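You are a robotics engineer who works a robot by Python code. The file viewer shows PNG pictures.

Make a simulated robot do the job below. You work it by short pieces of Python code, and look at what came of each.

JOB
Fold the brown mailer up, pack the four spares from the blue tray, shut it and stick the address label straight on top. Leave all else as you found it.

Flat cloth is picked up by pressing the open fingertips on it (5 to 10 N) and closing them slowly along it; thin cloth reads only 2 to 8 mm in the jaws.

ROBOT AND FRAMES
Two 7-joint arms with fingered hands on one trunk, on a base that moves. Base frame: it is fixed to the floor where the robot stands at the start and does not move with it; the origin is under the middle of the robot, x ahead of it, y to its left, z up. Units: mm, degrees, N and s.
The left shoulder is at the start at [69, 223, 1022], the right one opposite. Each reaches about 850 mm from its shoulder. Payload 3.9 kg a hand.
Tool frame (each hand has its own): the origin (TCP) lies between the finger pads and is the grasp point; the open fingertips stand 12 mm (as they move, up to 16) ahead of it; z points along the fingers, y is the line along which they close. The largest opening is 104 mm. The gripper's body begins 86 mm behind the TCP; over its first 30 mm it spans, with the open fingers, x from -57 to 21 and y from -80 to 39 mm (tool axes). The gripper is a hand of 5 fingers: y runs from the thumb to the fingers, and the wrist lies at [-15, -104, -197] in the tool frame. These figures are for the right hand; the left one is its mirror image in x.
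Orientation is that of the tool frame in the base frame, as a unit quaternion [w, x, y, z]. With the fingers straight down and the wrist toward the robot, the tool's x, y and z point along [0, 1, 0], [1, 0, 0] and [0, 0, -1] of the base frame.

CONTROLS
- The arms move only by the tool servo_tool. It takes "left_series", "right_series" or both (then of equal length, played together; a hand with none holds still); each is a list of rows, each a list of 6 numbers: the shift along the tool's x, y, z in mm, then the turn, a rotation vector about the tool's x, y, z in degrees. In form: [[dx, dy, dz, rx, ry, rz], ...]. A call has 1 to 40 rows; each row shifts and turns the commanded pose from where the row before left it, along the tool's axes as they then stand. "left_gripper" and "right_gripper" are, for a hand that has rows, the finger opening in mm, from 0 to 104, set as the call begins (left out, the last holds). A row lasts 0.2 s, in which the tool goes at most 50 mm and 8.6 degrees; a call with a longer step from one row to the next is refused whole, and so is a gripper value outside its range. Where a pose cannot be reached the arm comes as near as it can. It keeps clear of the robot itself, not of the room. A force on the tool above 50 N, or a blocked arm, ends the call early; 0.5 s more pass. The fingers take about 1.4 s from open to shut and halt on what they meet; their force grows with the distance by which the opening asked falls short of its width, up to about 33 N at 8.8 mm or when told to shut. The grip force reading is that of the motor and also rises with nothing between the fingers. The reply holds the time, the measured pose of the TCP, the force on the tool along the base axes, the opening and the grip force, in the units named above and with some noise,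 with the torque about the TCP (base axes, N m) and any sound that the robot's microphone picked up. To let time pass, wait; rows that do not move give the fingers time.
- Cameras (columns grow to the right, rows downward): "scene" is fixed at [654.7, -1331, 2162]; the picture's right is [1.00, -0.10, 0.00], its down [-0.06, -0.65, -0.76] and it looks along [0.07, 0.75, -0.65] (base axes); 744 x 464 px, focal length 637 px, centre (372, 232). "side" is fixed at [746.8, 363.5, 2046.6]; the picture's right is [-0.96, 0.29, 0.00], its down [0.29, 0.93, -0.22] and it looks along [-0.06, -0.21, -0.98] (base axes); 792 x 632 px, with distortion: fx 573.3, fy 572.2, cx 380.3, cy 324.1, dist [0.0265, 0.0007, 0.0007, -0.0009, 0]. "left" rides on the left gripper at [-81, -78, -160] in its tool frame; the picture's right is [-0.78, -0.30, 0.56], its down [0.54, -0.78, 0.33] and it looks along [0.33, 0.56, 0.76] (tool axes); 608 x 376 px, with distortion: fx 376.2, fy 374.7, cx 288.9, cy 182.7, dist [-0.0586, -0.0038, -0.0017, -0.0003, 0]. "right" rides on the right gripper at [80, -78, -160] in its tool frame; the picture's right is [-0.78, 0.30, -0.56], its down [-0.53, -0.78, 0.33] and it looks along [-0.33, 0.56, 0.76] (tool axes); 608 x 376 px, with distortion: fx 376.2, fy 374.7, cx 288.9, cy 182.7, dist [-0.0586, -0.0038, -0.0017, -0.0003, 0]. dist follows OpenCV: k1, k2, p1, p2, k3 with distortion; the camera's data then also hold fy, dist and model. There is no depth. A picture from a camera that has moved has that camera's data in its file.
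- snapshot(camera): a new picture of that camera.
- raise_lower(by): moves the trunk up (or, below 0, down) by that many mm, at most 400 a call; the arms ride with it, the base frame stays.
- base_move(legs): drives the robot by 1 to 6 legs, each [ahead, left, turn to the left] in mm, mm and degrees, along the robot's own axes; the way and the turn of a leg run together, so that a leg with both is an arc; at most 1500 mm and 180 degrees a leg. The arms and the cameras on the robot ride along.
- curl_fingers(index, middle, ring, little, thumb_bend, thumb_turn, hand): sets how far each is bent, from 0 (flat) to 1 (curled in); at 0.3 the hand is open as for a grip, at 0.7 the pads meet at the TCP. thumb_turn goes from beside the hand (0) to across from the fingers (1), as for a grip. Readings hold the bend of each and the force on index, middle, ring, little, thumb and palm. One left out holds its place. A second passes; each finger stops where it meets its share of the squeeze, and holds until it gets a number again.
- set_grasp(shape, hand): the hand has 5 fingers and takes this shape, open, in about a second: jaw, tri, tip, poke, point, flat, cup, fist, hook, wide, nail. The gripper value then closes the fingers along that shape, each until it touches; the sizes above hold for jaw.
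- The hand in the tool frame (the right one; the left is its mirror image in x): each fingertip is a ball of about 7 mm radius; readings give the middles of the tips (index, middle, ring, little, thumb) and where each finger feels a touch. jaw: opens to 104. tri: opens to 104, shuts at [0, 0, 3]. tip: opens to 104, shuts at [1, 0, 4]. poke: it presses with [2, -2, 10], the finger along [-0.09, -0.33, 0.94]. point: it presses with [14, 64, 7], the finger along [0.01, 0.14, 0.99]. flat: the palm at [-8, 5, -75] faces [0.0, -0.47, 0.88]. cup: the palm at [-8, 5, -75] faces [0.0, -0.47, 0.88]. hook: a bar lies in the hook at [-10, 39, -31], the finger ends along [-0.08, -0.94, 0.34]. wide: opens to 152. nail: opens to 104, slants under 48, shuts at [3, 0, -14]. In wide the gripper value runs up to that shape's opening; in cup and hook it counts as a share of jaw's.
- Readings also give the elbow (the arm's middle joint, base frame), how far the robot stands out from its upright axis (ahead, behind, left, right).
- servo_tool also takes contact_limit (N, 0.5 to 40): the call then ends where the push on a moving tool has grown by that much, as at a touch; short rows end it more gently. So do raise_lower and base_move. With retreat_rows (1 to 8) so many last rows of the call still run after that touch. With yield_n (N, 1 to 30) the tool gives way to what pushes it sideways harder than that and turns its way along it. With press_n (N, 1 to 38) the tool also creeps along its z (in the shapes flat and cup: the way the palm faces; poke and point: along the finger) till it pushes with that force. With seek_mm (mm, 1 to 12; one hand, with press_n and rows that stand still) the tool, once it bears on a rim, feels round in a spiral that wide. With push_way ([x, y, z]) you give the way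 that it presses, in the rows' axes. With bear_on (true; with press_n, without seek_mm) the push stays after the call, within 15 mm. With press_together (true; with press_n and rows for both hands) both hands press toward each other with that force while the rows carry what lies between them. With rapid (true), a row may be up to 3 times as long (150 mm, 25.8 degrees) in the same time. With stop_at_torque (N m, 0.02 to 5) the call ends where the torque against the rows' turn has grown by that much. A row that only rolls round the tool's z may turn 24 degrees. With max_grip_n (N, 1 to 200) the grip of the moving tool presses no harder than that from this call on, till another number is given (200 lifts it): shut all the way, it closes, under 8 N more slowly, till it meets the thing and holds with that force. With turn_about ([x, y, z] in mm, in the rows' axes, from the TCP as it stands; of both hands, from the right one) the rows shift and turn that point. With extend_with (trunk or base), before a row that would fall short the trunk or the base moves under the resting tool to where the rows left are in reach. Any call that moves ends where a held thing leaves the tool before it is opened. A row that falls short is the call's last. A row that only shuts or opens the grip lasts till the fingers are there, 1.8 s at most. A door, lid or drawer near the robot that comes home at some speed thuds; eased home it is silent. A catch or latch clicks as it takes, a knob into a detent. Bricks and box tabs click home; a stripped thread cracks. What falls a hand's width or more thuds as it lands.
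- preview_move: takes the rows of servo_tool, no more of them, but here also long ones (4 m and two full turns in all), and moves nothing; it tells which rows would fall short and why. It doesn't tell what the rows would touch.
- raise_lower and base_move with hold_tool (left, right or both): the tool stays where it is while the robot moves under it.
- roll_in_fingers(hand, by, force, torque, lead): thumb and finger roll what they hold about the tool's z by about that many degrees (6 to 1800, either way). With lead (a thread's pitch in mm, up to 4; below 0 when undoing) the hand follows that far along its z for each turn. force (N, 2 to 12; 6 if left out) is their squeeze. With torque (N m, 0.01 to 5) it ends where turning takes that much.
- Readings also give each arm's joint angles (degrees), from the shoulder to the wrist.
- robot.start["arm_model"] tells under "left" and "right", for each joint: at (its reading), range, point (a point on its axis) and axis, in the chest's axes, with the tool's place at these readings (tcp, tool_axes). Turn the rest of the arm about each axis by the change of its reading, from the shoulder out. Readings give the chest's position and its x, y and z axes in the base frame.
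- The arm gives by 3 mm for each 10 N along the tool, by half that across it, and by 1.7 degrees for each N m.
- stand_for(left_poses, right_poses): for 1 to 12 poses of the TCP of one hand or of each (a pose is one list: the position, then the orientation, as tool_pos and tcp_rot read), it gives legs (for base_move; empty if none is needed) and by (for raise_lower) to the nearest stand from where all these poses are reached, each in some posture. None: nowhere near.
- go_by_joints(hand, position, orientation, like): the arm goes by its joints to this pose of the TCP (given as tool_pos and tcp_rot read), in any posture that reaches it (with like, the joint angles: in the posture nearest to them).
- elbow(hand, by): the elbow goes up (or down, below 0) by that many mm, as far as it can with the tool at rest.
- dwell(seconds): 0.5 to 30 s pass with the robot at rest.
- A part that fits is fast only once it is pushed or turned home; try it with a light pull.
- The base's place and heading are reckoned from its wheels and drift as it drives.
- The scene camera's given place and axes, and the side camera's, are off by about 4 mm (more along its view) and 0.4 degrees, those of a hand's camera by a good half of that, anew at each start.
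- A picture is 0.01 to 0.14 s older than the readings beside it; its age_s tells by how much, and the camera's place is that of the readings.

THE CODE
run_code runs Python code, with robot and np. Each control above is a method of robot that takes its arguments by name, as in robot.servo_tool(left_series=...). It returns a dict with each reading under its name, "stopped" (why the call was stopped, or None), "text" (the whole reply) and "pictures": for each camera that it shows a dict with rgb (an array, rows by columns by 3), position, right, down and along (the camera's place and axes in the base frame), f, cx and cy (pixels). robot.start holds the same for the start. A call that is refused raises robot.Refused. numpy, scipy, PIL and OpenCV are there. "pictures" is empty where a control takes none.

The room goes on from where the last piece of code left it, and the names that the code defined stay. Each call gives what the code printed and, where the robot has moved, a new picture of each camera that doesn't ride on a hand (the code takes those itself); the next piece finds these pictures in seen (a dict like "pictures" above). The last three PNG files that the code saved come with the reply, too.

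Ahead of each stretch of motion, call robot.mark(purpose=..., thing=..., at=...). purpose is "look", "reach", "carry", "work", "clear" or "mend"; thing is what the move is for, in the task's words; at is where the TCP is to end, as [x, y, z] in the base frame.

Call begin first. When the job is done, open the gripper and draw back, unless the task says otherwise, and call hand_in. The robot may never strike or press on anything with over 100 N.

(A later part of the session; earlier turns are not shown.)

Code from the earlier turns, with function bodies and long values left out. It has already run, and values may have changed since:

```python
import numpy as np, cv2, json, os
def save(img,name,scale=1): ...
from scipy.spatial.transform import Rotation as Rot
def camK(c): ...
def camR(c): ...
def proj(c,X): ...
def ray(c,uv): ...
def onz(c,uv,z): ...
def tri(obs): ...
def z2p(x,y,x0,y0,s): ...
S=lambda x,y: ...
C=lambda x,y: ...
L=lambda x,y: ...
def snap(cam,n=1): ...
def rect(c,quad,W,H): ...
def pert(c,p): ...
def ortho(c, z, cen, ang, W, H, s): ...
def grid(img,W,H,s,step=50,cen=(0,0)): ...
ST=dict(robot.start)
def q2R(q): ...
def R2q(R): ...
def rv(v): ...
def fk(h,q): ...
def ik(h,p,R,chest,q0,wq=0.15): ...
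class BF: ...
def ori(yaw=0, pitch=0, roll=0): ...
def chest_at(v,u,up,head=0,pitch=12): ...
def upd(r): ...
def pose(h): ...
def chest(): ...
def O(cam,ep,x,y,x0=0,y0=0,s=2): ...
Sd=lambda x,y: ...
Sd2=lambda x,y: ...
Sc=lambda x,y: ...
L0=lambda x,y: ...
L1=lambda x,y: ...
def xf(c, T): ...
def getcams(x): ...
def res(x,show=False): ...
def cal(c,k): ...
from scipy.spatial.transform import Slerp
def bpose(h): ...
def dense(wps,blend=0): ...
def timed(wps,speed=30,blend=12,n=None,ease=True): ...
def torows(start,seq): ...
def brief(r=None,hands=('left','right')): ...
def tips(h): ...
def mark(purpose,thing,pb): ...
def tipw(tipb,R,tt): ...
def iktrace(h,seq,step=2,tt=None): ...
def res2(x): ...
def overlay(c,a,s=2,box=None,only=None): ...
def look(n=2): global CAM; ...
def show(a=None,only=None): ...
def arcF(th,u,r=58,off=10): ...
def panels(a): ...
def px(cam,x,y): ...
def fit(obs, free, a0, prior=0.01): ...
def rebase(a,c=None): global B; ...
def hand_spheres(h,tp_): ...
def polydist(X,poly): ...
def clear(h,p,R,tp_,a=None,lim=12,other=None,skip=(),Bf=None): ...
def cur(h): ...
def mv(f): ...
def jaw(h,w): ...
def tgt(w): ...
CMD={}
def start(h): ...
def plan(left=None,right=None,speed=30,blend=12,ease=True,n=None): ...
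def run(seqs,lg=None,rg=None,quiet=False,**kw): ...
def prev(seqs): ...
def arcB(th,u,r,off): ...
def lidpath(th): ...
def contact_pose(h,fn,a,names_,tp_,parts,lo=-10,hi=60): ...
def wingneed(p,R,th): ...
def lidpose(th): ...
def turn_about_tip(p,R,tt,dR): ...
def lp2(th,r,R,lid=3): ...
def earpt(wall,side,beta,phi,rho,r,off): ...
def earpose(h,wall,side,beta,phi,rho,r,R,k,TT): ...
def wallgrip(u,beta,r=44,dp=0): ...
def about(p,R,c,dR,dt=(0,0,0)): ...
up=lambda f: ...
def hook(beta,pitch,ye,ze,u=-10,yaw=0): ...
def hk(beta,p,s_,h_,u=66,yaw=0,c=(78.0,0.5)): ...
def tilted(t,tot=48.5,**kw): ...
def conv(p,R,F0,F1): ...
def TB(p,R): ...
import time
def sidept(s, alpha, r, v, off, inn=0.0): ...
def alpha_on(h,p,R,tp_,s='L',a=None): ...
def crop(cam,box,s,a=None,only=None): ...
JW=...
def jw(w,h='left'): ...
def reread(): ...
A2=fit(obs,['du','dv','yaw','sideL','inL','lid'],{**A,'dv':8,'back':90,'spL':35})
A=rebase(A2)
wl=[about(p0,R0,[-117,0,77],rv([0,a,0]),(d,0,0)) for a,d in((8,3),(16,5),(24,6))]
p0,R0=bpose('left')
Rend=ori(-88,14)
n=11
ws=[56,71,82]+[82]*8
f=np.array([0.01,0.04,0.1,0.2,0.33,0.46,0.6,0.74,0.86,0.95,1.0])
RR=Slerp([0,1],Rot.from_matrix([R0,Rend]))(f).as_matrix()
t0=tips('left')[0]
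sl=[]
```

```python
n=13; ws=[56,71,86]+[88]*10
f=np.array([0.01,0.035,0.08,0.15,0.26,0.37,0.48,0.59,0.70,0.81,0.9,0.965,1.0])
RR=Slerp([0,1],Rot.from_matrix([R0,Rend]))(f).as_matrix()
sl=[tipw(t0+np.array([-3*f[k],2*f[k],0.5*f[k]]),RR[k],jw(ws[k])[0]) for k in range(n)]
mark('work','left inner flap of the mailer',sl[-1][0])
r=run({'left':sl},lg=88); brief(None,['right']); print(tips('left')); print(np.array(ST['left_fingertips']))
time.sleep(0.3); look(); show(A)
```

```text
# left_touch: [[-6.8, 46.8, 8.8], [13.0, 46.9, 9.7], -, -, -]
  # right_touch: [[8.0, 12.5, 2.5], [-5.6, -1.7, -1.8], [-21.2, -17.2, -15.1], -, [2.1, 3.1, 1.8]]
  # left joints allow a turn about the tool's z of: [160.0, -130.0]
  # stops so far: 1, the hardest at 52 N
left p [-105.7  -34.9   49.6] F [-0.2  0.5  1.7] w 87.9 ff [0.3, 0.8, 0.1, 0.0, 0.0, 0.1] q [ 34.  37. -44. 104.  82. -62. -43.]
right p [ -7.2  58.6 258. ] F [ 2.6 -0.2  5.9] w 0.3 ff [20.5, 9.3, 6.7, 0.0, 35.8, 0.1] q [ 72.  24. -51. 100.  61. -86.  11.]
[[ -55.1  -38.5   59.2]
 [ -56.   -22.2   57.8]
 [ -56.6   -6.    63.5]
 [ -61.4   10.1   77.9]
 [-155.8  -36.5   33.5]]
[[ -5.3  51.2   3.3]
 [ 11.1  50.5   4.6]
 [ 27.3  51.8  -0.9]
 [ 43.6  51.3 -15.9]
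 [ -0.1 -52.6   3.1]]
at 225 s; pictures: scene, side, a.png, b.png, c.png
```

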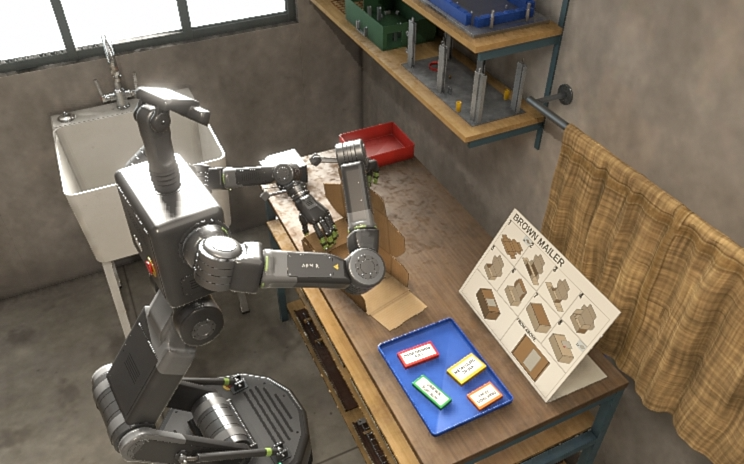

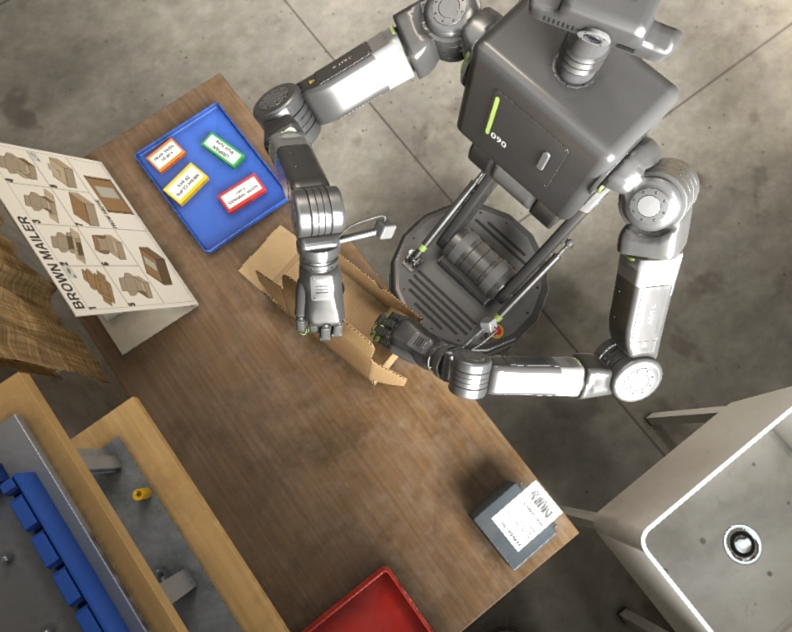

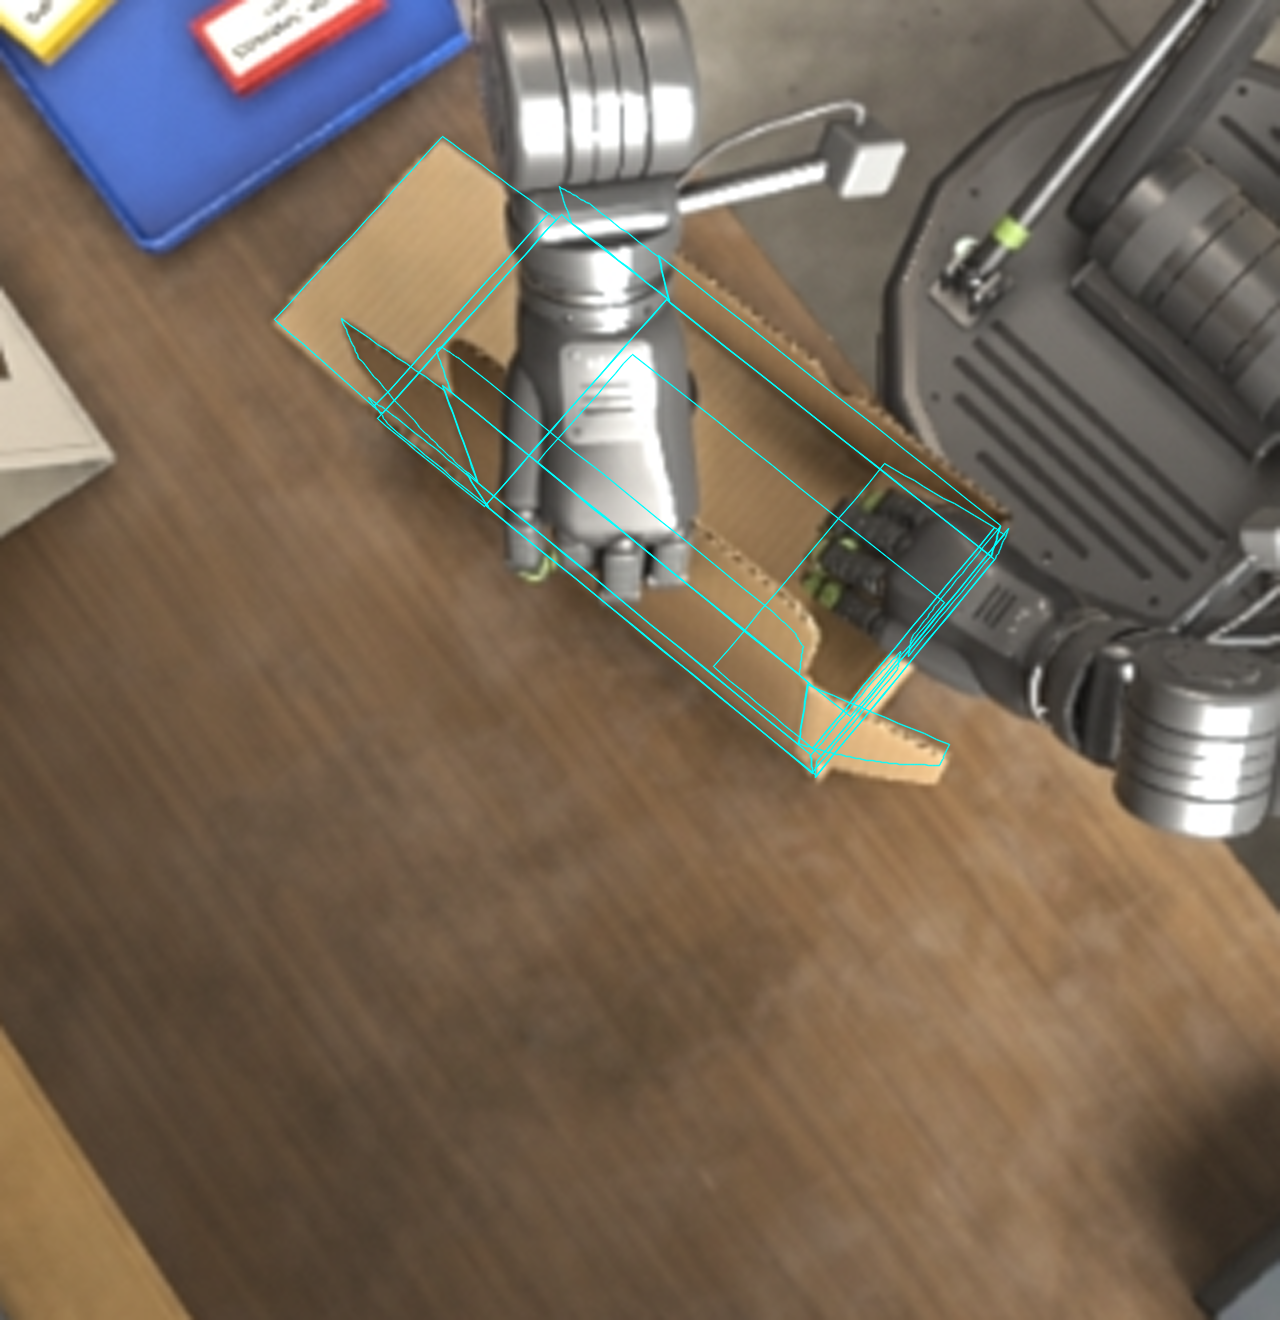

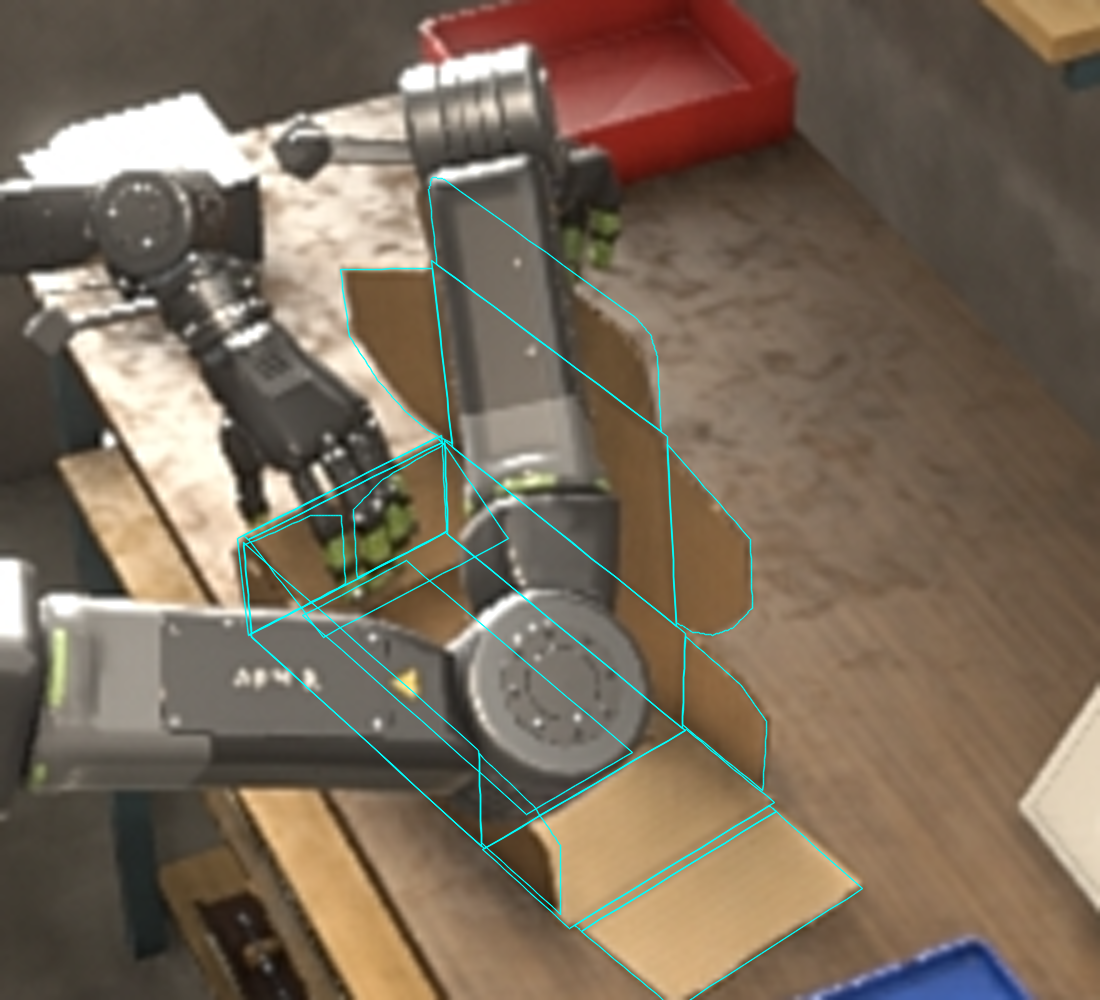

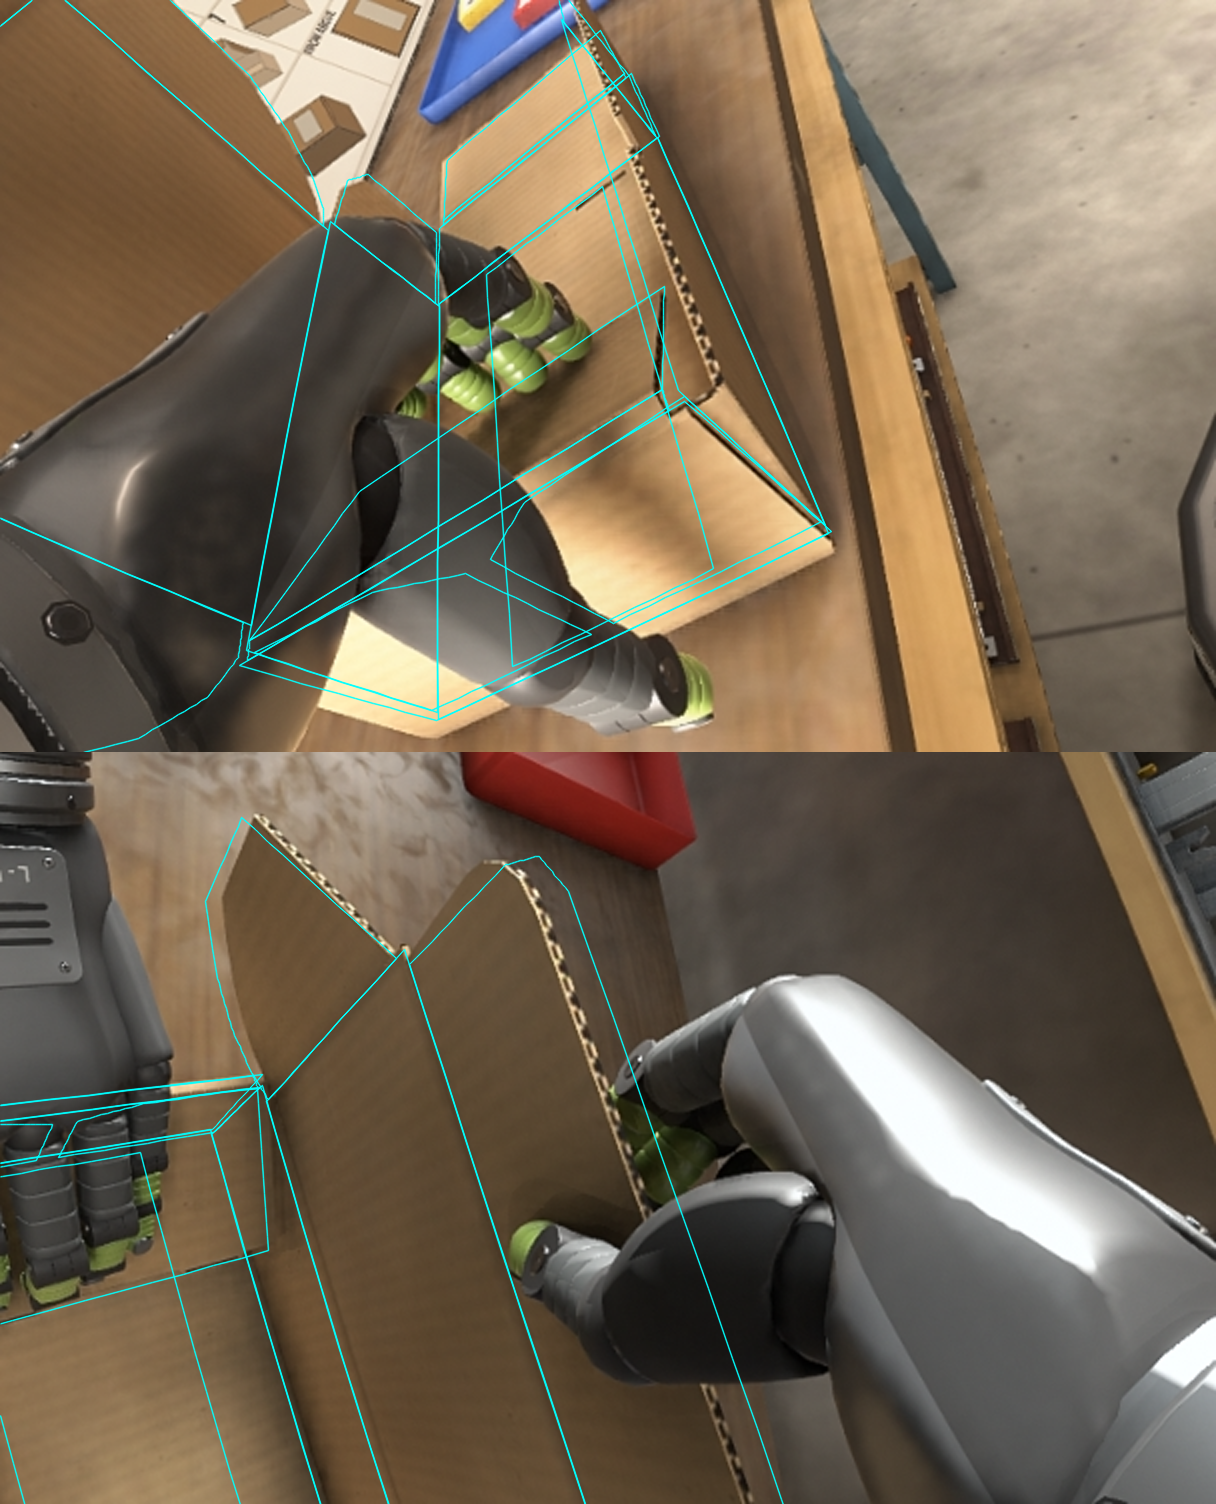

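```python
JW[87.9]=np.array([[-5.3,51.2,3.3],[11.1,51,4.6],[27.3,51.8,-.9],[43.6,51.3,-15.9],[-.1,-52.6,3.1]])
CMD.pop('left',None)
sl=[(np.array([-102.5,-34,49.]),ori(-88.5,13)),(np.array([-100,-33,47.]),ori(-89,11)),(np.array([-99.5,-32,44.]),ori(-89.5,9)),(np.array([-99.5,-31,41.5]),ori(-90,7)),(np.array([-99.5,-31,40.]),ori(-90,6))]
for (p,R),w in zip(sl,[73,58,50,50,50]): print(np.round(jw(w)@R.T+p)[[1,4]].tolist())
mark('work','left inner flap of the mailer',sl[-1][0])
r=run({'left':sl},lg=50,max_grip_n=12); brief(None,['right']); print(tips('left')); print(np.array(ST['left_fingertips']))
A.update(inL=140,spL=15,front=85)
time.sleep(0.3); look(); show(A)
```

```text
[[-58.0, -21.0, 54.0], [-145.0, -35.0, 36.0]]
[[-61.0, -21.0, 49.0], [-134.0, -34.0, 37.0]]
[[-64.0, -20.0, 45.0], [-129.0, -32.0, 37.0]]
[[-64.0, -20.0, 41.0], [-129.0, -31.0, 35.0]]
[[-64.0, -20.0, 39.0], [-129.0, -31.0, 34.0]]
left off aim by [-3.4  0.6 -0.6]
  # left_touch: [[-6.0, 32.3, 7.9], [11.1, 31.9, 7.9], -, -, [0.2, -19.1, 3.1]]
  # right_touch: [[7.8, 12.9, 2.6], [-6.4, -2.6, -2.4], [-20.6, -18.6, -15.4], -, [2.0, 2.9, 0.5]]
  # left joints allow a turn about the tool's z of: [110.0, -120.0]
  # stops so far: 1, the hardest at 52 N
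left p [-102.9  -30.4   39.4] F [-1.9  0.4  0.5] w 52.0 ff [1.3, 0.4, 0.1, 0.0, 3.1, 0.1] q [ 40.  34. -48. 102.  77. -68. -38.]
right p [ -7.   58.6 256.5] F [ 2.1 -0.2  5.2] w 0.3 ff [20.7, 9.5, 6.3, 0.0, 35.9, 0.0] q [ 72.  24. -51. 100.  61. -86.  11.]
[[ -65.3  -36.7   39.6]
 [ -65.7  -19.4   40.3]
 [ -62.2   -3.3   44.1]
 [ -69.6   12.6   54.8]
 [-128.2  -30.6   34.5]]
[[ -6.2  37.4   3.7]
 [ 11.1  37.1   3. ]
 [ 27.2  40.9  -0.5]
 [ 43.   34.7 -11.9]
 [ -0.2 -25.7   2.3]]
at 228 s; pictures: scene, side, a.png, b.png, c.png
```

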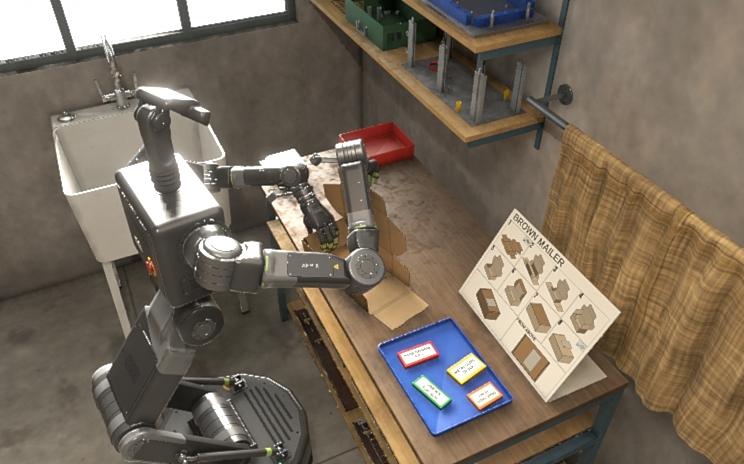

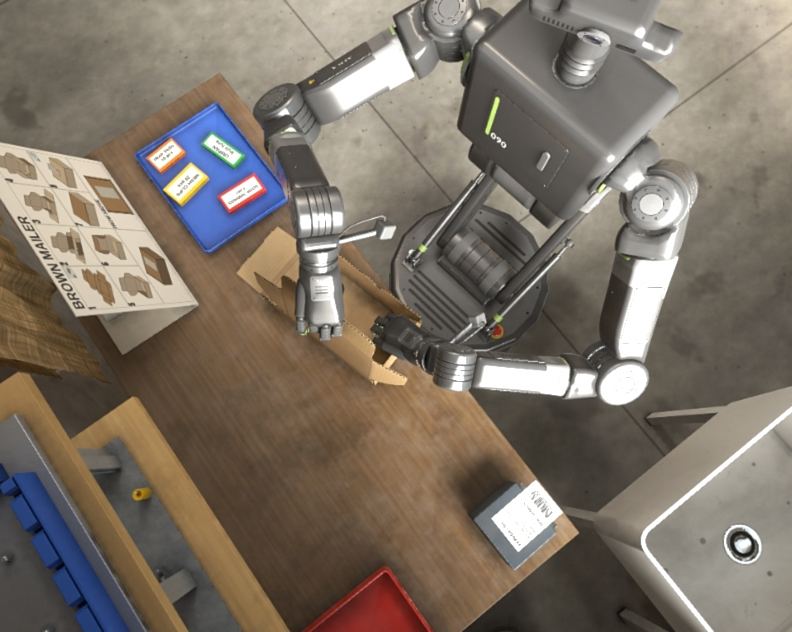

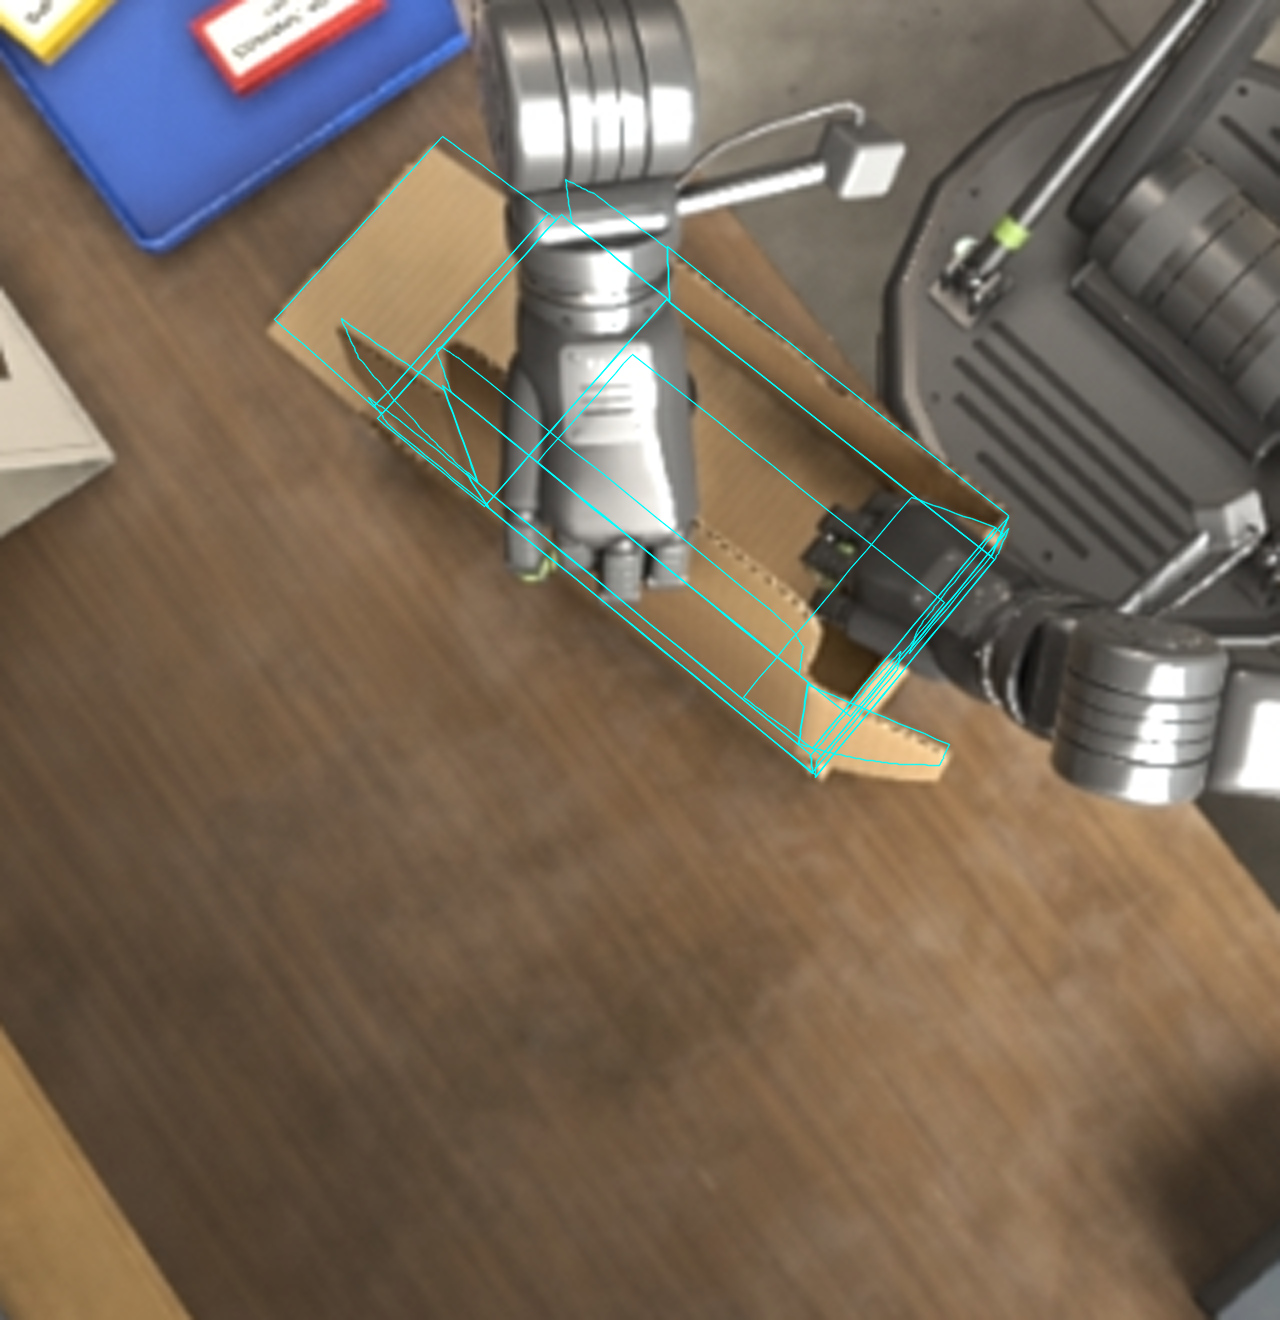

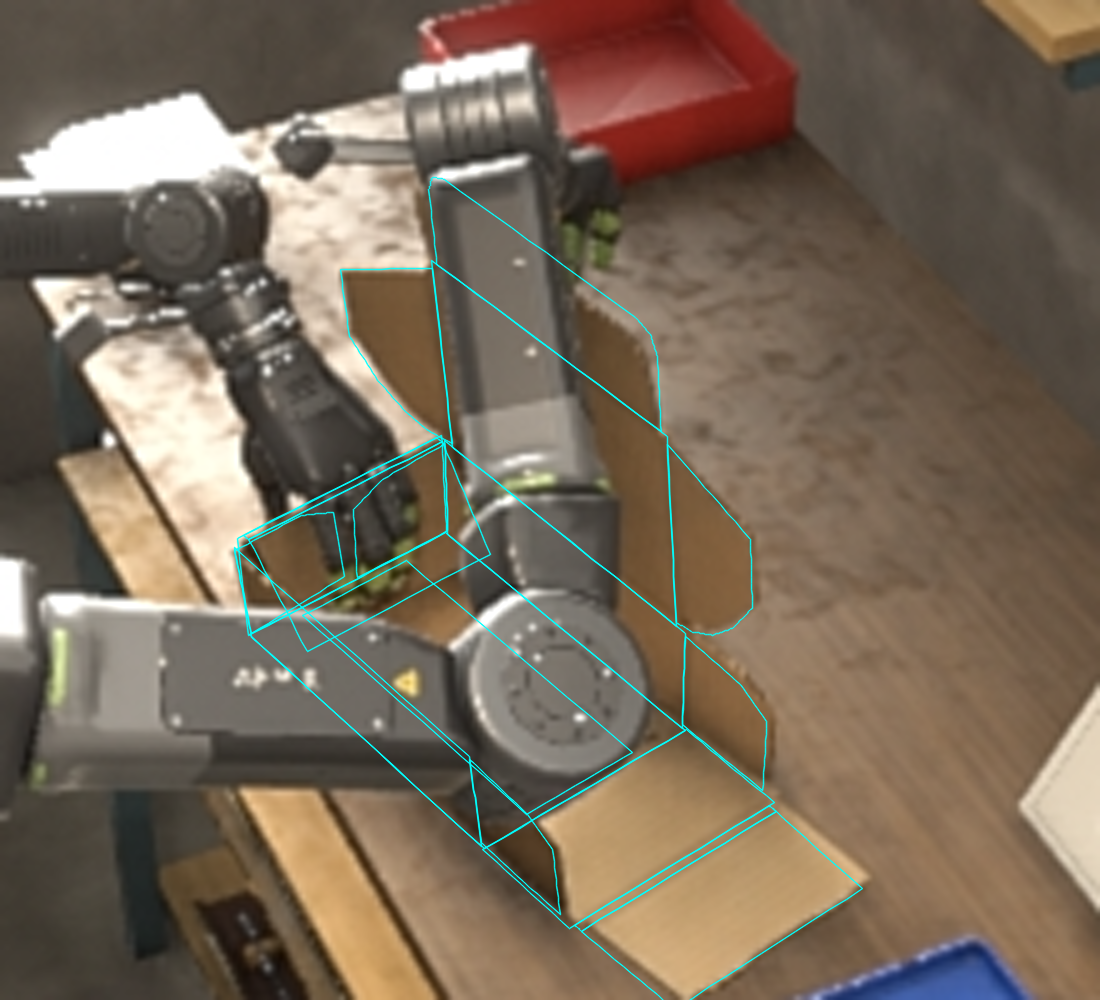

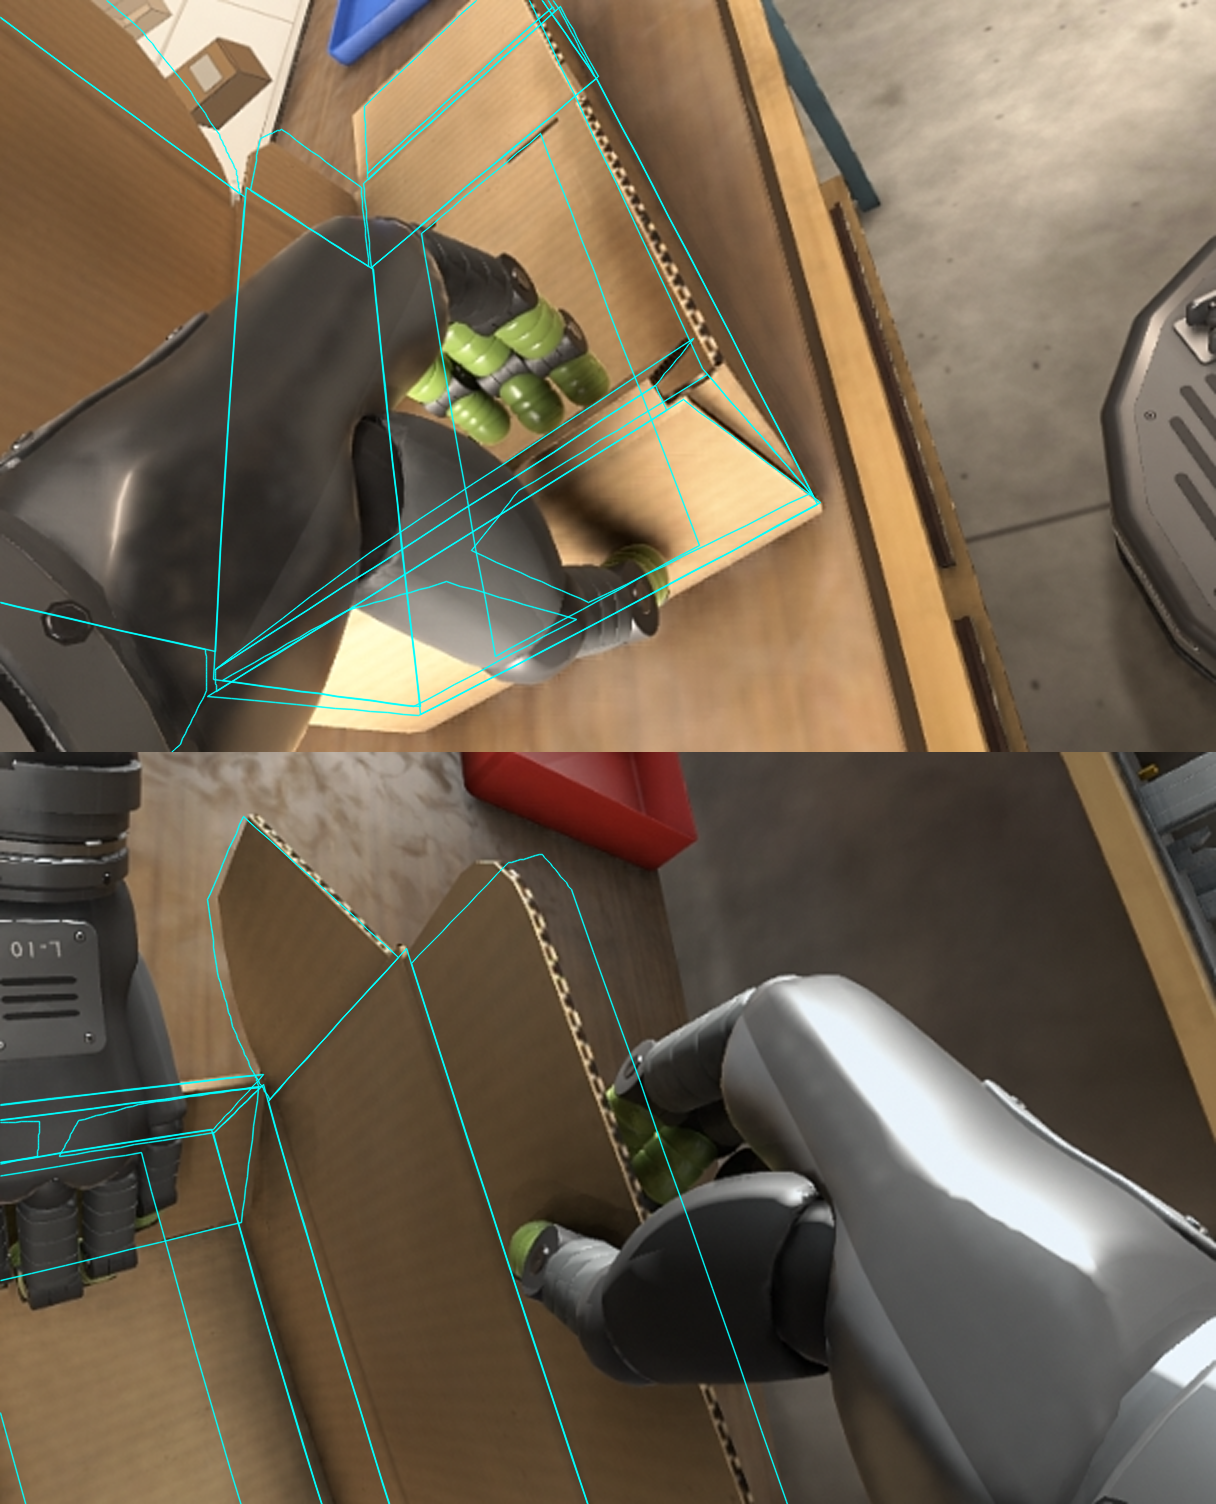

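```python
sl=[(np.array([-104,-31,38.5]),ori(-89.5,4)),(np.array([-108,-31,37.]),ori(-89,2)),(np.array([-110.5,-31,36.]),ori(-89,0))]
sl+=[sl[-1]]*5
mark('work','left inner flap of the mailer (tabs into slots)',sl[-1][0])
r=run({'left':sl},lg=0,max_grip_n=25); brief(None,['right']); print(tips('left')); print(np.array(ST['left_fingertips']))
print([l for l in r['text'].split('\n') if 'sound' in l.lower() or 'click' in l.lower()])
A.update(inL=180,spL=0,sideL=90)
time.sleep(0.3); look(); show(A)
```

```text
left off aim by [-5.2 -1.6 -1.8]
  # left_mean force: [-1.26, 3.35, 0.04]
  # left_touch: [[-6.2, 13.3, 2.8], [10.2, 10.8, 2.4], -, -, [-0.1, 0.4, -0.3]]
  # right_mean force: [1.32, -2.14, 4.7]
  # right_touch: [[8.2, 11.7, 4.3], [-6.6, -2.1, -3.5], [-20.9, -17.7, -15.3], -, [1.5, 2.2, 1.0]]
  # left joints allow a turn about the tool's z of: [100.0, -110.0]
  # stops so far: 1, the hardest at 52 N
left p [-115.7  -32.6   34.2] F [-2.9 -0.1 -0.2] w 19.0 ff [8.6, 3.4, 0.0, 0.0, 15.5, 0.1] q [ 42.  34. -51. 103.  73. -72. -34.]
right p [ -7.2  58.6 256.1] F [2.4 0.2 4.1] w 0.8 ff [16.1, 8.9, 12.4, 0.0, 36.6, 0.1] q [ 72.  24. -51. 100.  61. -86.  10.]
[[ -99.   -38.7   31.3]
 [ -99.3  -20.8   32. ]
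 [ -96.    -4.8   34.7]
 [ -98.6   10.4   45.6]
 [-118.9  -32.5   34.3]]
[[ -6.4  16.6   2.9]
 [ 11.5  16.7   2.1]
 [ 27.4  20.3  -0.7]
 [ 42.6  18.  -11.7]
 [  0.2  -3.2  -0.1]]
[]
at 230 s; pictures: scene, side, a.png, b.png, c.png
```

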